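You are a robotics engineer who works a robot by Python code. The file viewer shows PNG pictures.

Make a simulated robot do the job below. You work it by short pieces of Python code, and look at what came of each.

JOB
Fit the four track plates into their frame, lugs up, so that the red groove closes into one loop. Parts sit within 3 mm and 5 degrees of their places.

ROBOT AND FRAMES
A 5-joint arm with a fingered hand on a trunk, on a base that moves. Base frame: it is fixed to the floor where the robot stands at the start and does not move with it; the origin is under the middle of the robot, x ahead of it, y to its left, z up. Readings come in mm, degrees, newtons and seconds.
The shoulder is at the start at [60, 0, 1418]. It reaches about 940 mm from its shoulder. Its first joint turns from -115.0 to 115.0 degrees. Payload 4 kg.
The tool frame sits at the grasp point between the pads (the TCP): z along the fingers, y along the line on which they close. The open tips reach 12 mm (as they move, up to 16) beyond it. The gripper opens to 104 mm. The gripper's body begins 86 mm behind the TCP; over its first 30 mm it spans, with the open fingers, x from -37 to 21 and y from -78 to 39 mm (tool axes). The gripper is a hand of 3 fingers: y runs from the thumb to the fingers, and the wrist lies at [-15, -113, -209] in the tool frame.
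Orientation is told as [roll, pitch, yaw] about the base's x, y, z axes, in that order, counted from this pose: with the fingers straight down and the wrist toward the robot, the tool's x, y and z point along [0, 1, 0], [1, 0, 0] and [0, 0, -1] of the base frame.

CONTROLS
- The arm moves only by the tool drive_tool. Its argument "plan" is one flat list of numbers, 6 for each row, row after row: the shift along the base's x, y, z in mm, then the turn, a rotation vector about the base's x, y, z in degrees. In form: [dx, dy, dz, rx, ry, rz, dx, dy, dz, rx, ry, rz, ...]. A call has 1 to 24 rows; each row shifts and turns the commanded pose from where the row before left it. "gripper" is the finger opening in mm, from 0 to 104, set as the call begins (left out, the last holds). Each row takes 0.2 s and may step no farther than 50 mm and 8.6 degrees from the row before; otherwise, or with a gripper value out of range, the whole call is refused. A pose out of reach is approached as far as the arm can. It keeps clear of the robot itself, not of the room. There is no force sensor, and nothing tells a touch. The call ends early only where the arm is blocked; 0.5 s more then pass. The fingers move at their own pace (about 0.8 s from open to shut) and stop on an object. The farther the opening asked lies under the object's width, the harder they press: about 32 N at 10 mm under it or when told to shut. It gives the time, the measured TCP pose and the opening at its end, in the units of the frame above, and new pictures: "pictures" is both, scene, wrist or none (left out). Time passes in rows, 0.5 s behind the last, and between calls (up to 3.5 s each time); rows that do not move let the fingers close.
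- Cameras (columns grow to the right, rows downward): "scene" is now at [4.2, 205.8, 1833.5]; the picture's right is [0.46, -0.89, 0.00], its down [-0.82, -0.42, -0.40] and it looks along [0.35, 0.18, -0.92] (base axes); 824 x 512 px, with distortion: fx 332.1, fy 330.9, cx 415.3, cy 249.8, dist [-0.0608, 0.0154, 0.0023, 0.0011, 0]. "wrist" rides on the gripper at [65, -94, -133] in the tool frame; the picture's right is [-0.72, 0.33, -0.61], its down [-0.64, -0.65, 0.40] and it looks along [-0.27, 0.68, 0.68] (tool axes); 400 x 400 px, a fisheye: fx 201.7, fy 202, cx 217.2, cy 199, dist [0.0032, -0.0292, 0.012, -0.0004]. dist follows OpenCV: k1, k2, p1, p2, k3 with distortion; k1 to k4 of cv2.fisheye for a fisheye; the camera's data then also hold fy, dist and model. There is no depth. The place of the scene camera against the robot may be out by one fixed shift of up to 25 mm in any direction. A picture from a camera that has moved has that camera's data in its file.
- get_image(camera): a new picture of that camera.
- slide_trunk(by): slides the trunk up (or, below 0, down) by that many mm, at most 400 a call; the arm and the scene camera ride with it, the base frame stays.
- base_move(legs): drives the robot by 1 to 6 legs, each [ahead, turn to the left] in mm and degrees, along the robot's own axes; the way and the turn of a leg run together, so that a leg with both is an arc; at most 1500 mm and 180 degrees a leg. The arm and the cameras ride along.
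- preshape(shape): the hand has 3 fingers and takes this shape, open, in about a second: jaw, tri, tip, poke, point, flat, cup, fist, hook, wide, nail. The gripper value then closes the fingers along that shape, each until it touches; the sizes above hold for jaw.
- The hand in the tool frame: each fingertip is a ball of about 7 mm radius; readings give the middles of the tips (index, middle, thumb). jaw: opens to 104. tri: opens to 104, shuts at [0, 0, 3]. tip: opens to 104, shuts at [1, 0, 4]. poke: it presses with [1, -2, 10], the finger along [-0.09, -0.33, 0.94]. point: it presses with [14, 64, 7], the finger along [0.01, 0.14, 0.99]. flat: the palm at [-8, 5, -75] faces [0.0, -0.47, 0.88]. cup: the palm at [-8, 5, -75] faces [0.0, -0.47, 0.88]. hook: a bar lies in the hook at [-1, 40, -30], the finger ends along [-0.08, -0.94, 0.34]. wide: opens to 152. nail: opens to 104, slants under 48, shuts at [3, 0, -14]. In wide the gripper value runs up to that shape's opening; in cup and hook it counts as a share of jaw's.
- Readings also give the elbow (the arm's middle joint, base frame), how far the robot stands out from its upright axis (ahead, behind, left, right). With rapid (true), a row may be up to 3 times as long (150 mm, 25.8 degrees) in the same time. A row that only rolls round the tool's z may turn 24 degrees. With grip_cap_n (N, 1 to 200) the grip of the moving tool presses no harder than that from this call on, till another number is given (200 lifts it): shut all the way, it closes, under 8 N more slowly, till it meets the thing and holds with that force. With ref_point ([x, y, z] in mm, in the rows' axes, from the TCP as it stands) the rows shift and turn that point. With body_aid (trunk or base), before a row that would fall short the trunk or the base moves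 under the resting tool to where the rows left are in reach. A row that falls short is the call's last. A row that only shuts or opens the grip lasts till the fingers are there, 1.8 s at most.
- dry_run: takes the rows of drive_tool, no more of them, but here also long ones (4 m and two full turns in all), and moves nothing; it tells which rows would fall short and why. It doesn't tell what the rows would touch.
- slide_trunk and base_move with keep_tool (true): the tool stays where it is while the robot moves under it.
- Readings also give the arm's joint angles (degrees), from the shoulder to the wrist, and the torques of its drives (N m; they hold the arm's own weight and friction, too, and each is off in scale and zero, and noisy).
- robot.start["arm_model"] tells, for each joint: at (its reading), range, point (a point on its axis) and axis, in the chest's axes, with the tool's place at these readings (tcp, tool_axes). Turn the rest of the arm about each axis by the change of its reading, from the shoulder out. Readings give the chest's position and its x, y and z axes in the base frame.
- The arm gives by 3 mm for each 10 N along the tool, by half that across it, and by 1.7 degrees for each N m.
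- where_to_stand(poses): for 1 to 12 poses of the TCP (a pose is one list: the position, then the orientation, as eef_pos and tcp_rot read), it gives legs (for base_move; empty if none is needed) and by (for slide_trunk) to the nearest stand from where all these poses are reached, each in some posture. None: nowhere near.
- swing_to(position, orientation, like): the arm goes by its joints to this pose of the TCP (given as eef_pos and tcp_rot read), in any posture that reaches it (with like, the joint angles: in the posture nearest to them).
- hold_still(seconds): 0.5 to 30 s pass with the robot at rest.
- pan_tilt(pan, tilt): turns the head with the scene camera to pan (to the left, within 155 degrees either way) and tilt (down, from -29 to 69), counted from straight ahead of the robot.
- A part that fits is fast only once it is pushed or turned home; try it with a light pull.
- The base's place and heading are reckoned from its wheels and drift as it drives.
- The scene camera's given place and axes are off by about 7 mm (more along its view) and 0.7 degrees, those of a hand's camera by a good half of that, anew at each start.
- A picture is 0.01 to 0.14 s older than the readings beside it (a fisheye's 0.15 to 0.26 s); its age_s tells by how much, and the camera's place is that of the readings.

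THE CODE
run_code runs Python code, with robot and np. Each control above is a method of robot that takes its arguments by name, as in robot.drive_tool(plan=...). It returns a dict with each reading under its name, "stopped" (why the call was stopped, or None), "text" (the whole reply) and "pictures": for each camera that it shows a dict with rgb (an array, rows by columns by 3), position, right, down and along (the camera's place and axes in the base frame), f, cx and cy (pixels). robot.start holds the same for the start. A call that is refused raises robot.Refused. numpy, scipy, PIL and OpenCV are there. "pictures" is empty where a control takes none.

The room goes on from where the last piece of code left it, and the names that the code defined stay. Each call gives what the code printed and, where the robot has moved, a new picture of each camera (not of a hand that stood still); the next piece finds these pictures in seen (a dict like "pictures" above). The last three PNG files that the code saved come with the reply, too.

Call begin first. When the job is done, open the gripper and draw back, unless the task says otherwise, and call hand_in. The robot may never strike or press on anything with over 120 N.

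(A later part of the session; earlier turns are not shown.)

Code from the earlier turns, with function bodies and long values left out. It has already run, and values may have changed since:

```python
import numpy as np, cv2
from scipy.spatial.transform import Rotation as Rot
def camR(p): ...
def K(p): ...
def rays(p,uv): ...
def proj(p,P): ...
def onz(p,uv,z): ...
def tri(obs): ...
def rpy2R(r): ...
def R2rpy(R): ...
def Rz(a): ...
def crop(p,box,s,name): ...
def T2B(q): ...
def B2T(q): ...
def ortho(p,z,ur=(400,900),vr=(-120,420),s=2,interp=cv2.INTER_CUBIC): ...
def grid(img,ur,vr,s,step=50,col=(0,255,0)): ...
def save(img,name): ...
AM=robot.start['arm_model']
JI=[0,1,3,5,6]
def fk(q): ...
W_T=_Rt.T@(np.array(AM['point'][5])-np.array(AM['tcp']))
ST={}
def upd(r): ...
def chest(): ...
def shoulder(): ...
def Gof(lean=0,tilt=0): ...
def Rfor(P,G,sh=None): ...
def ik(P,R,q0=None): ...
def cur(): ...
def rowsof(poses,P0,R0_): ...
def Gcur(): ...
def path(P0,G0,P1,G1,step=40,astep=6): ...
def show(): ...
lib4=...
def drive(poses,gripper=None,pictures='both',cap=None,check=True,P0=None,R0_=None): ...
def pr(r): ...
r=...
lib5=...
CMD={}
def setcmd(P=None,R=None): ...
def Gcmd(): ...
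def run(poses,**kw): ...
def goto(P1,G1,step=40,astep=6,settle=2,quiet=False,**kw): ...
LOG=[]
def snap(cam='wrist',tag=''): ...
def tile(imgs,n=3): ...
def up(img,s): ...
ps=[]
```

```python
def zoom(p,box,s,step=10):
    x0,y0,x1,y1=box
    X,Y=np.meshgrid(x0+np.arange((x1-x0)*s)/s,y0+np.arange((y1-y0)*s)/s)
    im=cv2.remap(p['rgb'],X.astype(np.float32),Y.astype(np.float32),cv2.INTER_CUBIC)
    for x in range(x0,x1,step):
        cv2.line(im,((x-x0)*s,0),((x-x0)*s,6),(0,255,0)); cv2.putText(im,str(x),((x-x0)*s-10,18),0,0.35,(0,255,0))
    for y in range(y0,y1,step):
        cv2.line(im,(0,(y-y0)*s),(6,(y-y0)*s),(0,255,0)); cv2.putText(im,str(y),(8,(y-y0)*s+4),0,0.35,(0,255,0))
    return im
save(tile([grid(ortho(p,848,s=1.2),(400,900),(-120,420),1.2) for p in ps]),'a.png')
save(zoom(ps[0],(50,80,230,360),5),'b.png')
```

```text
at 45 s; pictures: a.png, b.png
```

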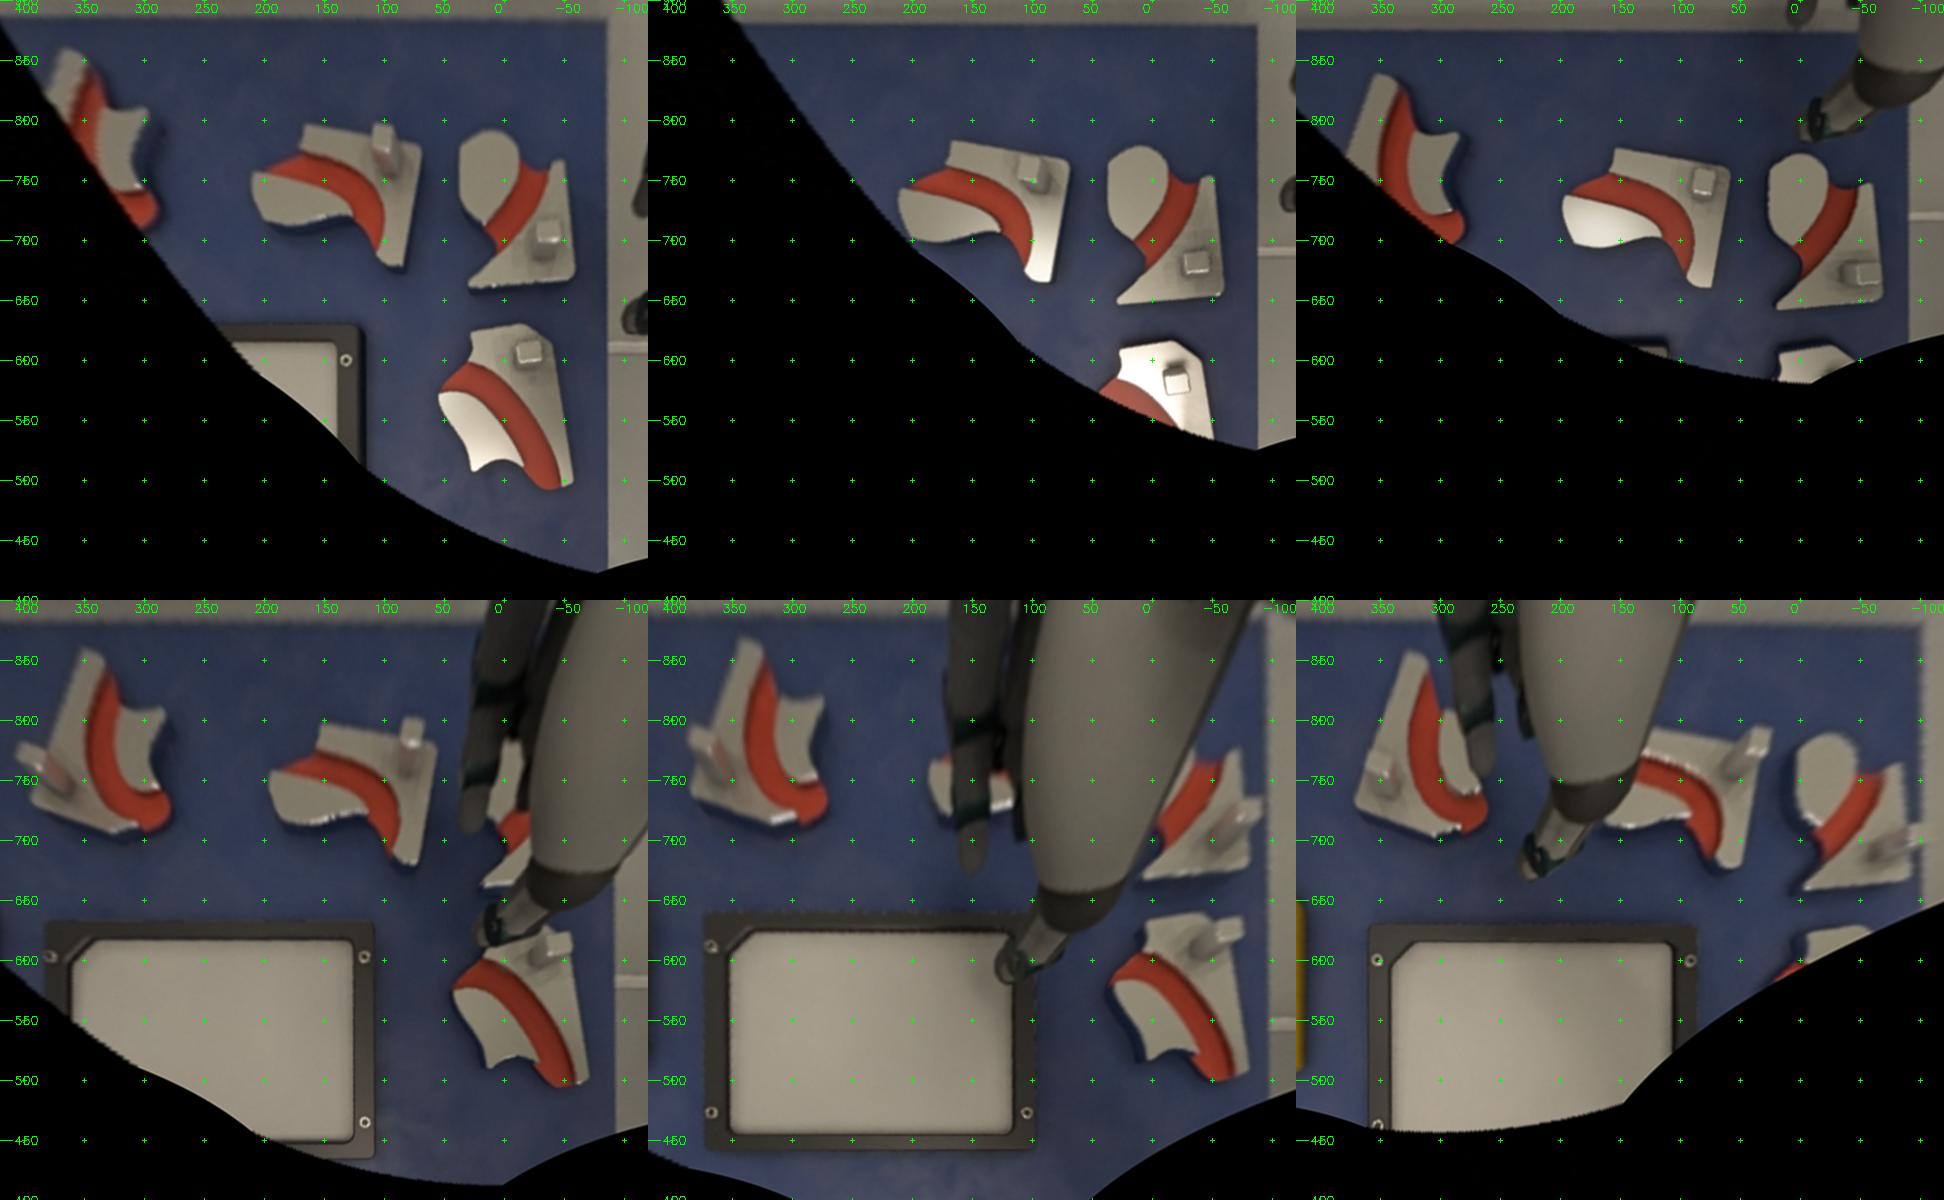

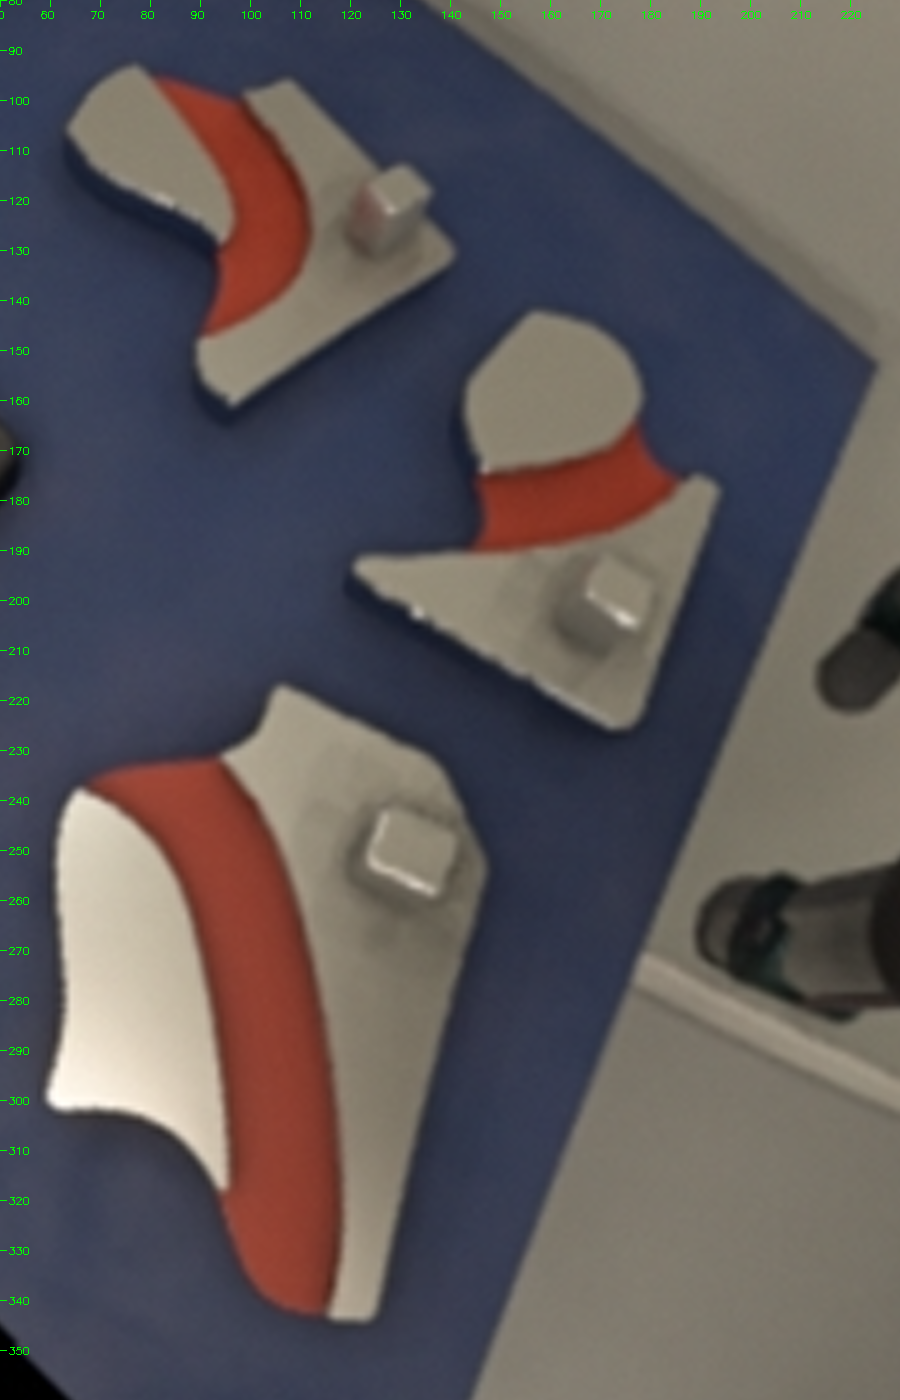

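```python
def feat(img):
    f=img.astype(np.float32); return np.clip((f[...,0]-f[...,2])/(f.sum(-1)+20)*8+0.6,0,1)   # 0 on blue cloth, 1 on plates
for z in range(850,890,3):
    a=[feat(ortho(p,z,(630,810),(-70,210),1)) for p in ps[:3]]
    b=[feat(ortho(p,z,(660,810),(50,210),1)) for p in (ps[0],ps[2],ps[3])]
    print(z,np.abs(a[0]-a[1]).mean().round(4),np.abs(a[0]-a[2]).mean().round(4),np.abs(b[0]-b[2]).mean().round(4),np.abs(b[1]-b[2]).mean().round(4))
```

```text
850 0.1647 0.2281 0.1379 0.208
853 0.1508 0.2066 0.1217 0.1788
856 0.1374 0.1855 0.106 0.1505
859 0.1244 0.1644 0.0908 0.1227
862 0.112 0.1434 0.0776 0.0957
865 0.0998 0.1224 0.0664 0.0694
868 0.0889 0.1015 0.0586 0.0476
871 0.0803 0.0819 0.0534 0.0346
874 0.0746 0.0675 0.0492 0.0411
877 0.076 0.0757 0.0481 0.0598
880 0.0859 0.1032 0.0553 0.0783
883 0.0983 0.1321 0.0637 0.0958
886 0.1113 0.1597 0.0719 0.113
889 0.126 0.1843 0.0798 0.1308
at 45 s; pictures: none, as the robot has not moved
```

```python
ps2=[]
for i,(u,v,z) in enumerate([(700,250,940),(740,270,940),(610,300,940),(520,260,940),(500,160,940),(580,130,940),(520,60,940),(560,-40,940),(640,-100,940),(690,-40,940),(770,-60,940),(740,60,940),(790,110,940),(720,170,940)]):
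    try:
        goto(T2B([u,v,z]),Gof(),pictures='none',gripper=40,settle=3)
    except AssertionError as e:
        print(e); continue
    ps2.append(snap())
save(tile([p['rgb'] for p in ps2],4),'a.png')
save(tile([grid(ortho(p,873,(420,860),(-80,380),s=1),(420,860),(-80,380),1) for p in ps2],4),'b.png')
```

```text
t 46.0 T [699.32 249.6  942.8 ] yaz 21.90 rpy [0.0, 0.2, 44.9] grip 39.0 q [-44.7, 57.2, 76.8, 9.3, 0.0] stopped None
   err [-0.68 -0.4   2.8 ] [-0.07  0.19  0.17]
t 47.1 T [739.24 270.46 942.3 ] yaz 22.00 rpy [0.2, 0.3, 45.0] grip 39.0 q [-45.0, 64.7, 61.7, 16.9, 0.2] stopped None
   err [-0.76  0.46  2.3 ] [ 0.07  0.35 -0.02]
t 48.6 T [608.13 297.1  941.4 ] yaz 28.70 rpy [-0.1, -0.2, 51.7] grip 39.0 q [-51.8, 49.5, 93.4, -0.1, -0.1] stopped None
   err [-1.87 -2.9   1.4 ] [ 0.01 -0.22 -0.16]
t 50.0 T [519.11 260.15 938.8 ] yaz 29.80 rpy [0.1, 0.0, 52.8] grip 39.0 q [-52.9, 40.0, 115.2, -12.3, 0.1] stopped None
   err [-0.89  0.15 -1.2 ] [0.09 0.05 0.05]
t 51.3 T [502.88 158.18 939.  ] yaz 20.90 rpy [-0.2, 0.1, 43.9] grip 39.0 q [-43.5, 35.1, 127.2, -19.3, -0.6] stopped None
   err [ 2.88 -1.82 -1.  ] [-0.22  0.02  0.29]
t 52.5 T [581.65 130.29 942.  ] yaz 14.90 rpy [-0.2, 0.2, 37.9] grip 39.0 q [-37.8, 40.1, 114.1, -11.0, -0.2] stopped None
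   err [1.65 0.29 2.  ] [-0.24  0.14  0.19]
t 53.9 T [518.58  58.75 942.2 ] yaz 8.40 rpy [0.0, -0.1, 31.4] grip 39.0 q [-31.2, 33.9, 129.6, -20.5, -0.2] stopped None
   err [-1.42 -1.25  2.2 ] [ 0.01 -0.1   0.04]
t 55.2 T [558.94 -39.65 941.2 ] yaz -3.50 rpy [-0.1, 0.1, 19.5] grip 39.0 q [-19.4, 36.5, 123.0, -16.4, -0.2] stopped None
   err [-1.06  0.35  1.2 ] [-0.09  0.11  0.06]
t 56.5 T [ 641.35 -102.98  938.6 ] yaz -9.10 rpy [-0.1, 0.1, 13.9] grip 39.0 q [-13.8, 44.6, 104.7, -6.2, -0.2] stopped None
   err [ 1.35 -2.98 -1.4 ] [-0.08  0.11 -0.2 ]
t 57.5 T [692.04 -39.87 935.7 ] yaz -2.80 rpy [-0.1, 0.3, 20.2] grip 39.0 q [-20.1, 49.9, 93.5, -0.1, -0.2] stopped None
   err [ 2.04  0.13 -4.3 ] [-0.09  0.3   0.05]
t 58.9 T [768.74 -61.35 938.9 ] yaz -4.00 rpy [-0.3, 0.1, 19.0] grip 39.0 q [-18.7, 59.8, 72.0, 11.3, -0.4] stopped None
   err [-1.26 -1.35 -1.1 ] [-0.29  0.12  0.13]
t 60.4 T [737.81  59.01 939.9 ] yaz 5.80 rpy [-0.3, 0.3, 28.8] grip 39.0 q [-28.6, 55.8, 80.1, 7.3, -0.2] stopped None
   err [-2.19 -0.99 -0.1 ] [-0.33  0.27  0.12]
t 61.5 T [787.71 107.46 940.6 ] yaz 9.30 rpy [-0.2, 0.1, 32.3] grip 39.0 q [-32.0, 64.8, 61.5, 16.8, -0.3] stopped None
   err [-2.29 -2.54  0.6 ] [-0.21  0.07  0.17]
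t 62.8 T [722.1  169.42 940.  ] yaz 14.80 rpy [0.1, 0.0, 37.8] grip 39.0 q [-37.8, 56.6, 78.5, 8.0, 0.0] stopped None
   err [ 2.1  -0.58  0.  ] [ 0.1   0.03 -0.14]
at 63 s; pictures: scene, wrist, a.png, b.png
```

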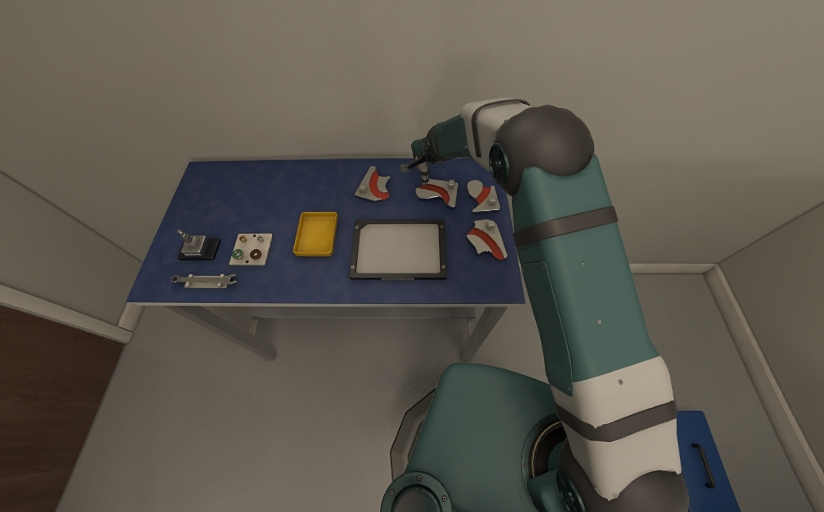

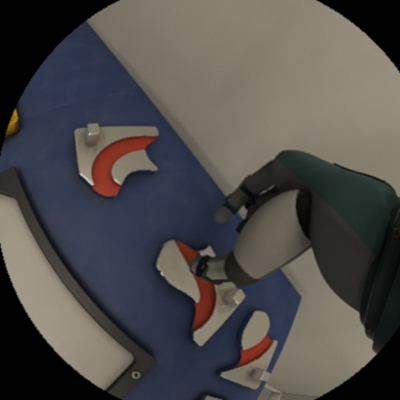

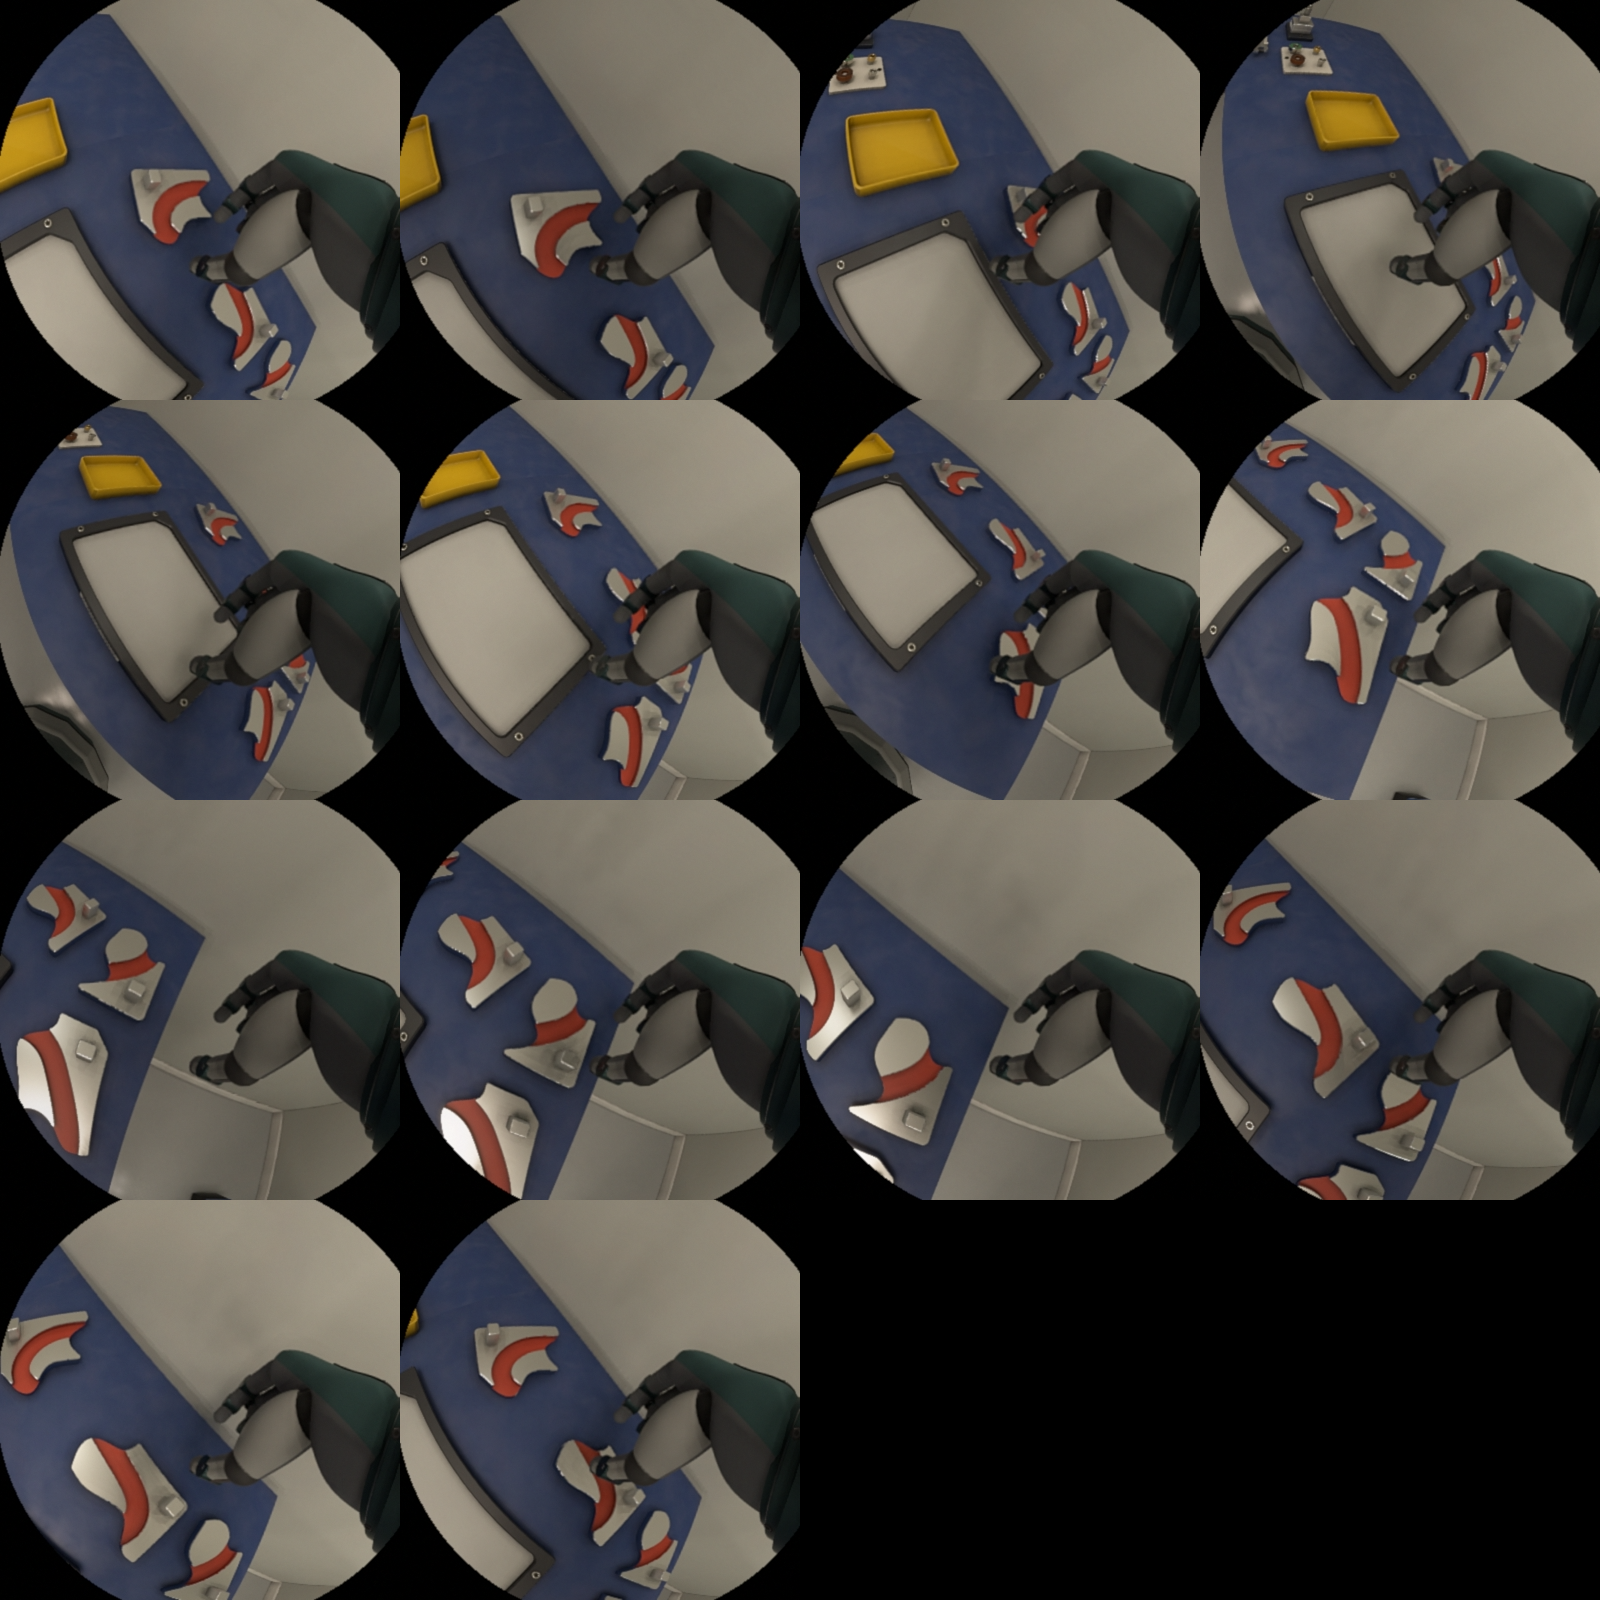

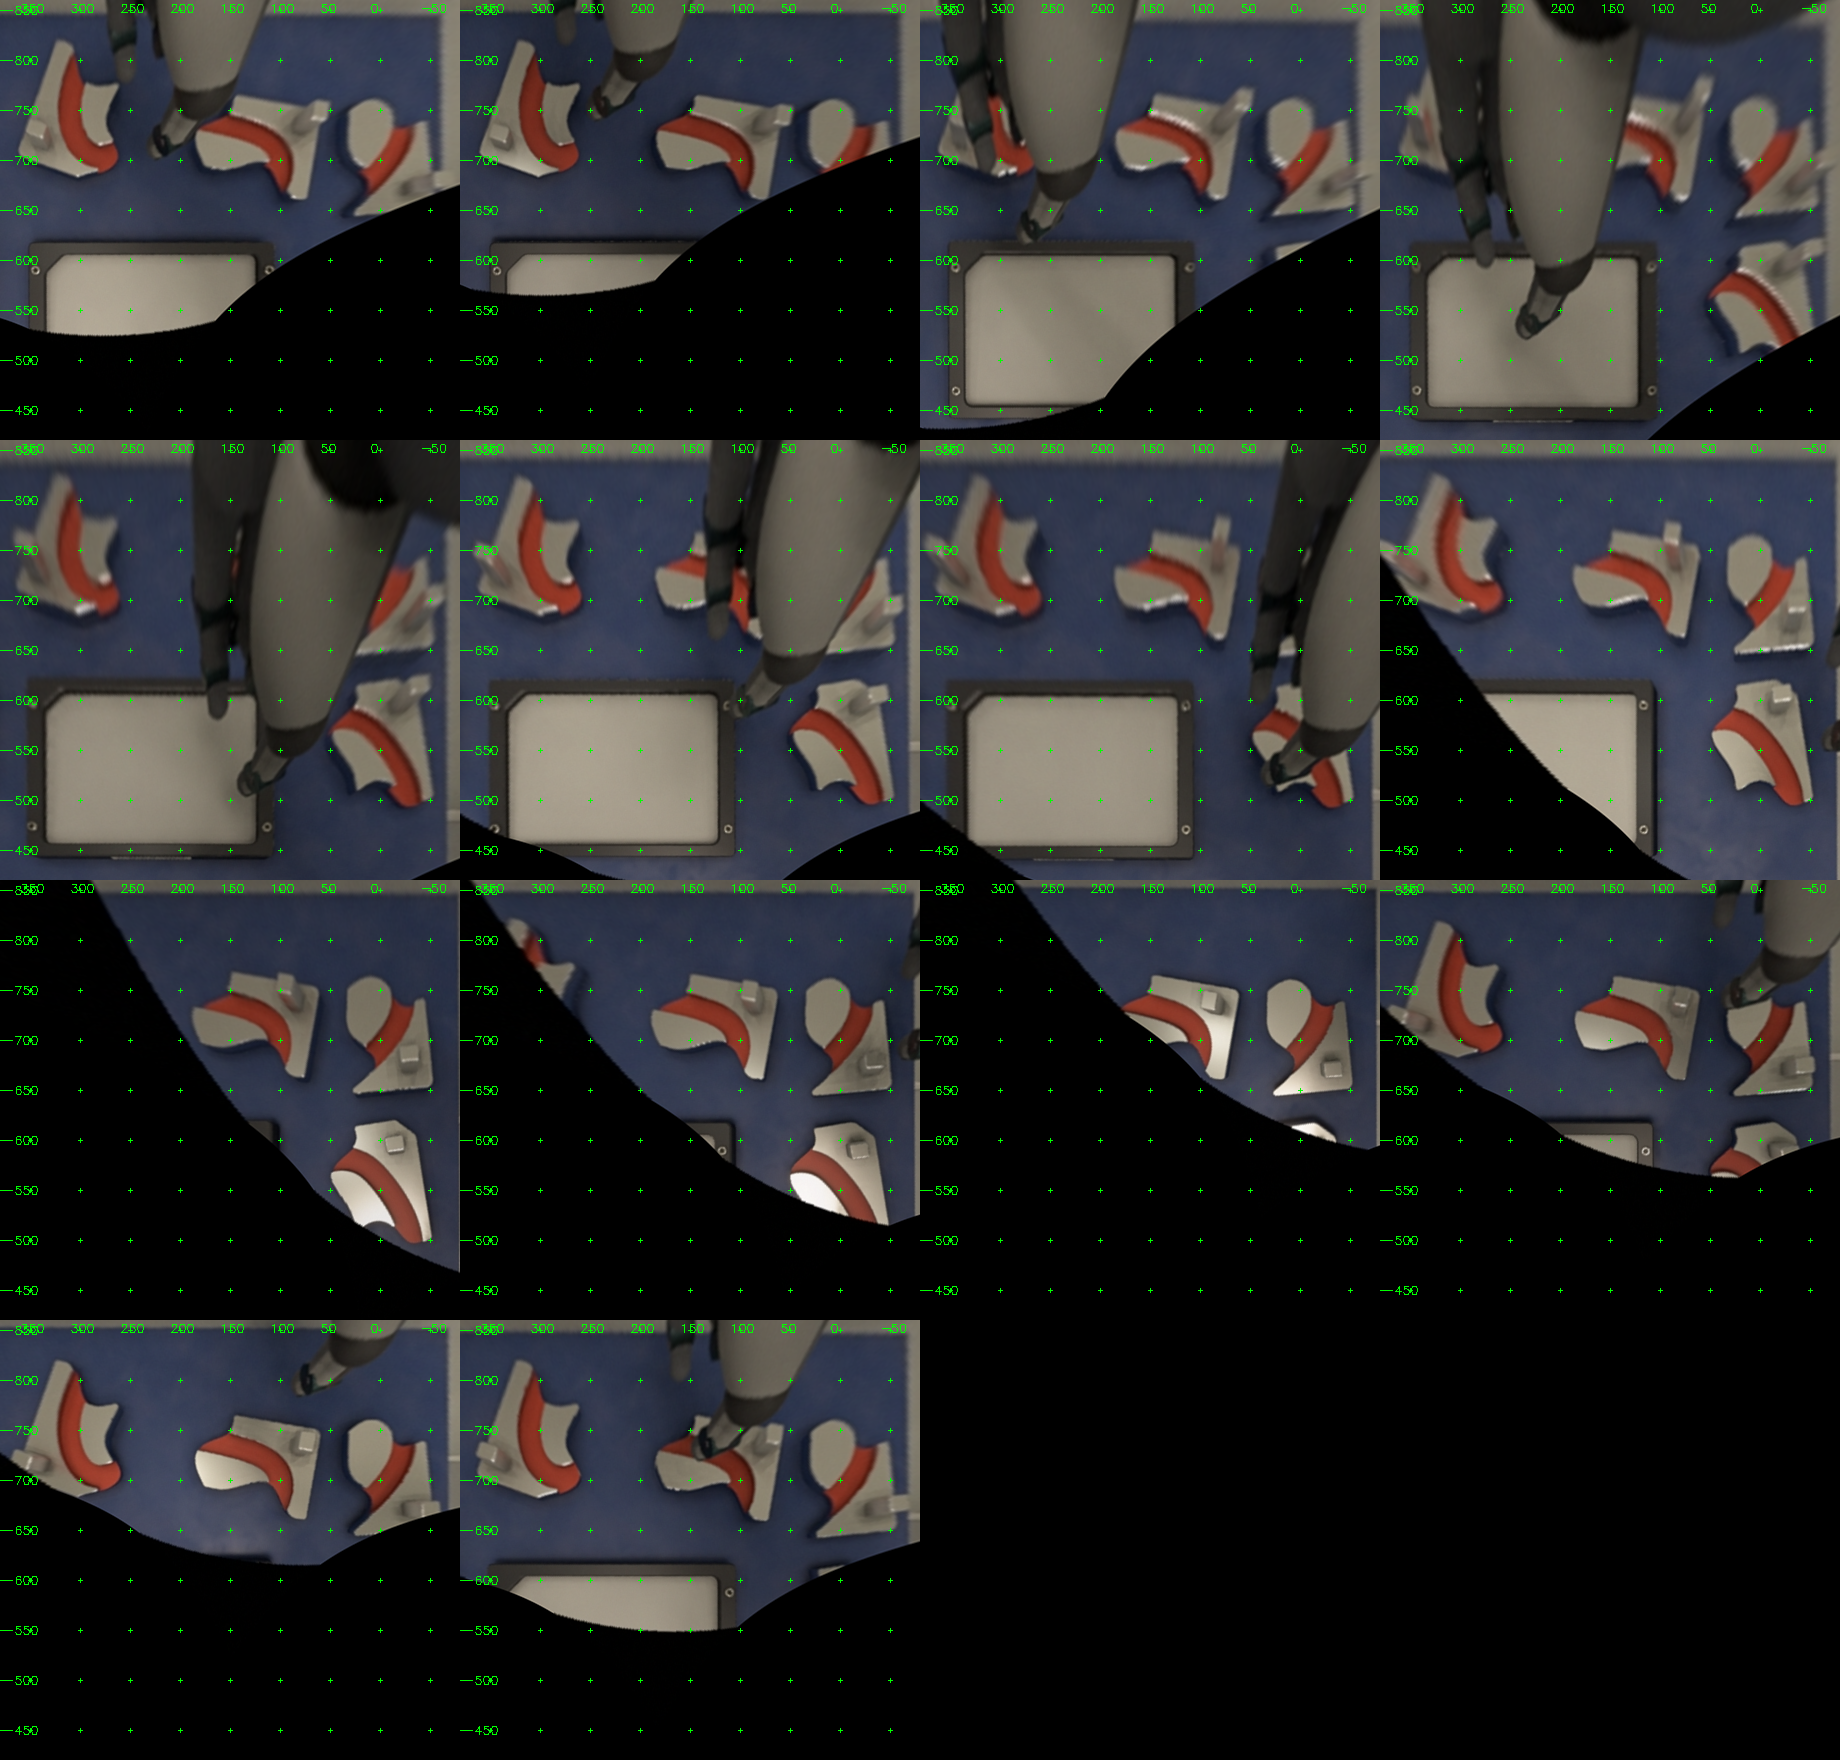

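```python
from scipy import ndimage as ndi
best={'A':(ps2[1],(670,830),(245,375)),'B':(ps2[12],(650,780),(50,200)),'C':(ps2[10],(635,775),(-62,45)),'D':(ps[0],(485,630),(-62,60))}
def resamp(c,ds,closed=True):
    c=np.vstack([c,c[:1]]) if closed else c
    L=np.r_[0,np.cumsum(np.linalg.norm(np.diff(c,axis=0),axis=1))]
    n=int(round(L[-1]/ds)); t=np.linspace(0,L[-1],n+1)[:-1] if closed else np.linspace(0,L[-1],n+1)
    return np.c_[np.interp(t,L,c[:,0]),np.interp(t,L,c[:,1])]
def normals(c):
    t=np.roll(c,-1,0)-np.roll(c,1,0); t/=np.linalg.norm(t,axis=1)[:,None]; return np.c_[t[:,1],-t[:,0]]
def ccw(c):
    a=np.sum(c[:,0]*np.roll(c[:,1],-1)-c[:,1]*np.roll(c[:,0],-1)); return c if a>0 else c[::-1]
INIT={}; ims=[]
for k,(p,ur,vr) in best.items():
    s_=5; im=ortho(p,873,ur,vr,s_); f=im.astype(float)
    red=(f[...,0]>1.55*f[...,1])&(f[...,0]>80)
    met=(f[...,0]>f[...,2])&(f[...,1]>72)&~red
    met=ndi.binary_opening(ndi.binary_fill_holes(met),iterations=3)
    out=[]
    for m,n in((met,2),(ndi.binary_opening(red,iterations=3),1)):
        cs,_=cv2.findContours(m.astype(np.uint8),cv2.RETR_EXTERNAL,cv2.CHAIN_APPROX_NONE)
        cs=sorted(cs,key=lambda c:-cv2.contourArea(c))[:n]
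        for c in cs:
            cv2.drawContours(im,[c],-1,(0,255,0) if n==2 else (0,255,255),1)
            c=c[:,0].astype(float); c=ndi.gaussian_filter1d(c,3,axis=0,mode='wrap')
            out.append(ccw(resamp(np.c_[ur[1]-c[:,1]/s_,vr[1]-c[:,0]/s_],2.0)))
    INIT[k]=out
    o=np.zeros((800,750,3),np.uint8); g=grid(im,ur,vr,s_,20); o[:g.shape[0],:g.shape[1]]=g; ims.append(o)
save(tile(ims,2),'a.png')
save(grid(ortho(ps2[5],871,(430,635),(90,370),5),(430,635),(90,370),5,20),'b.png')
```

```text
at 63 s; pictures: a.png, b.png
```

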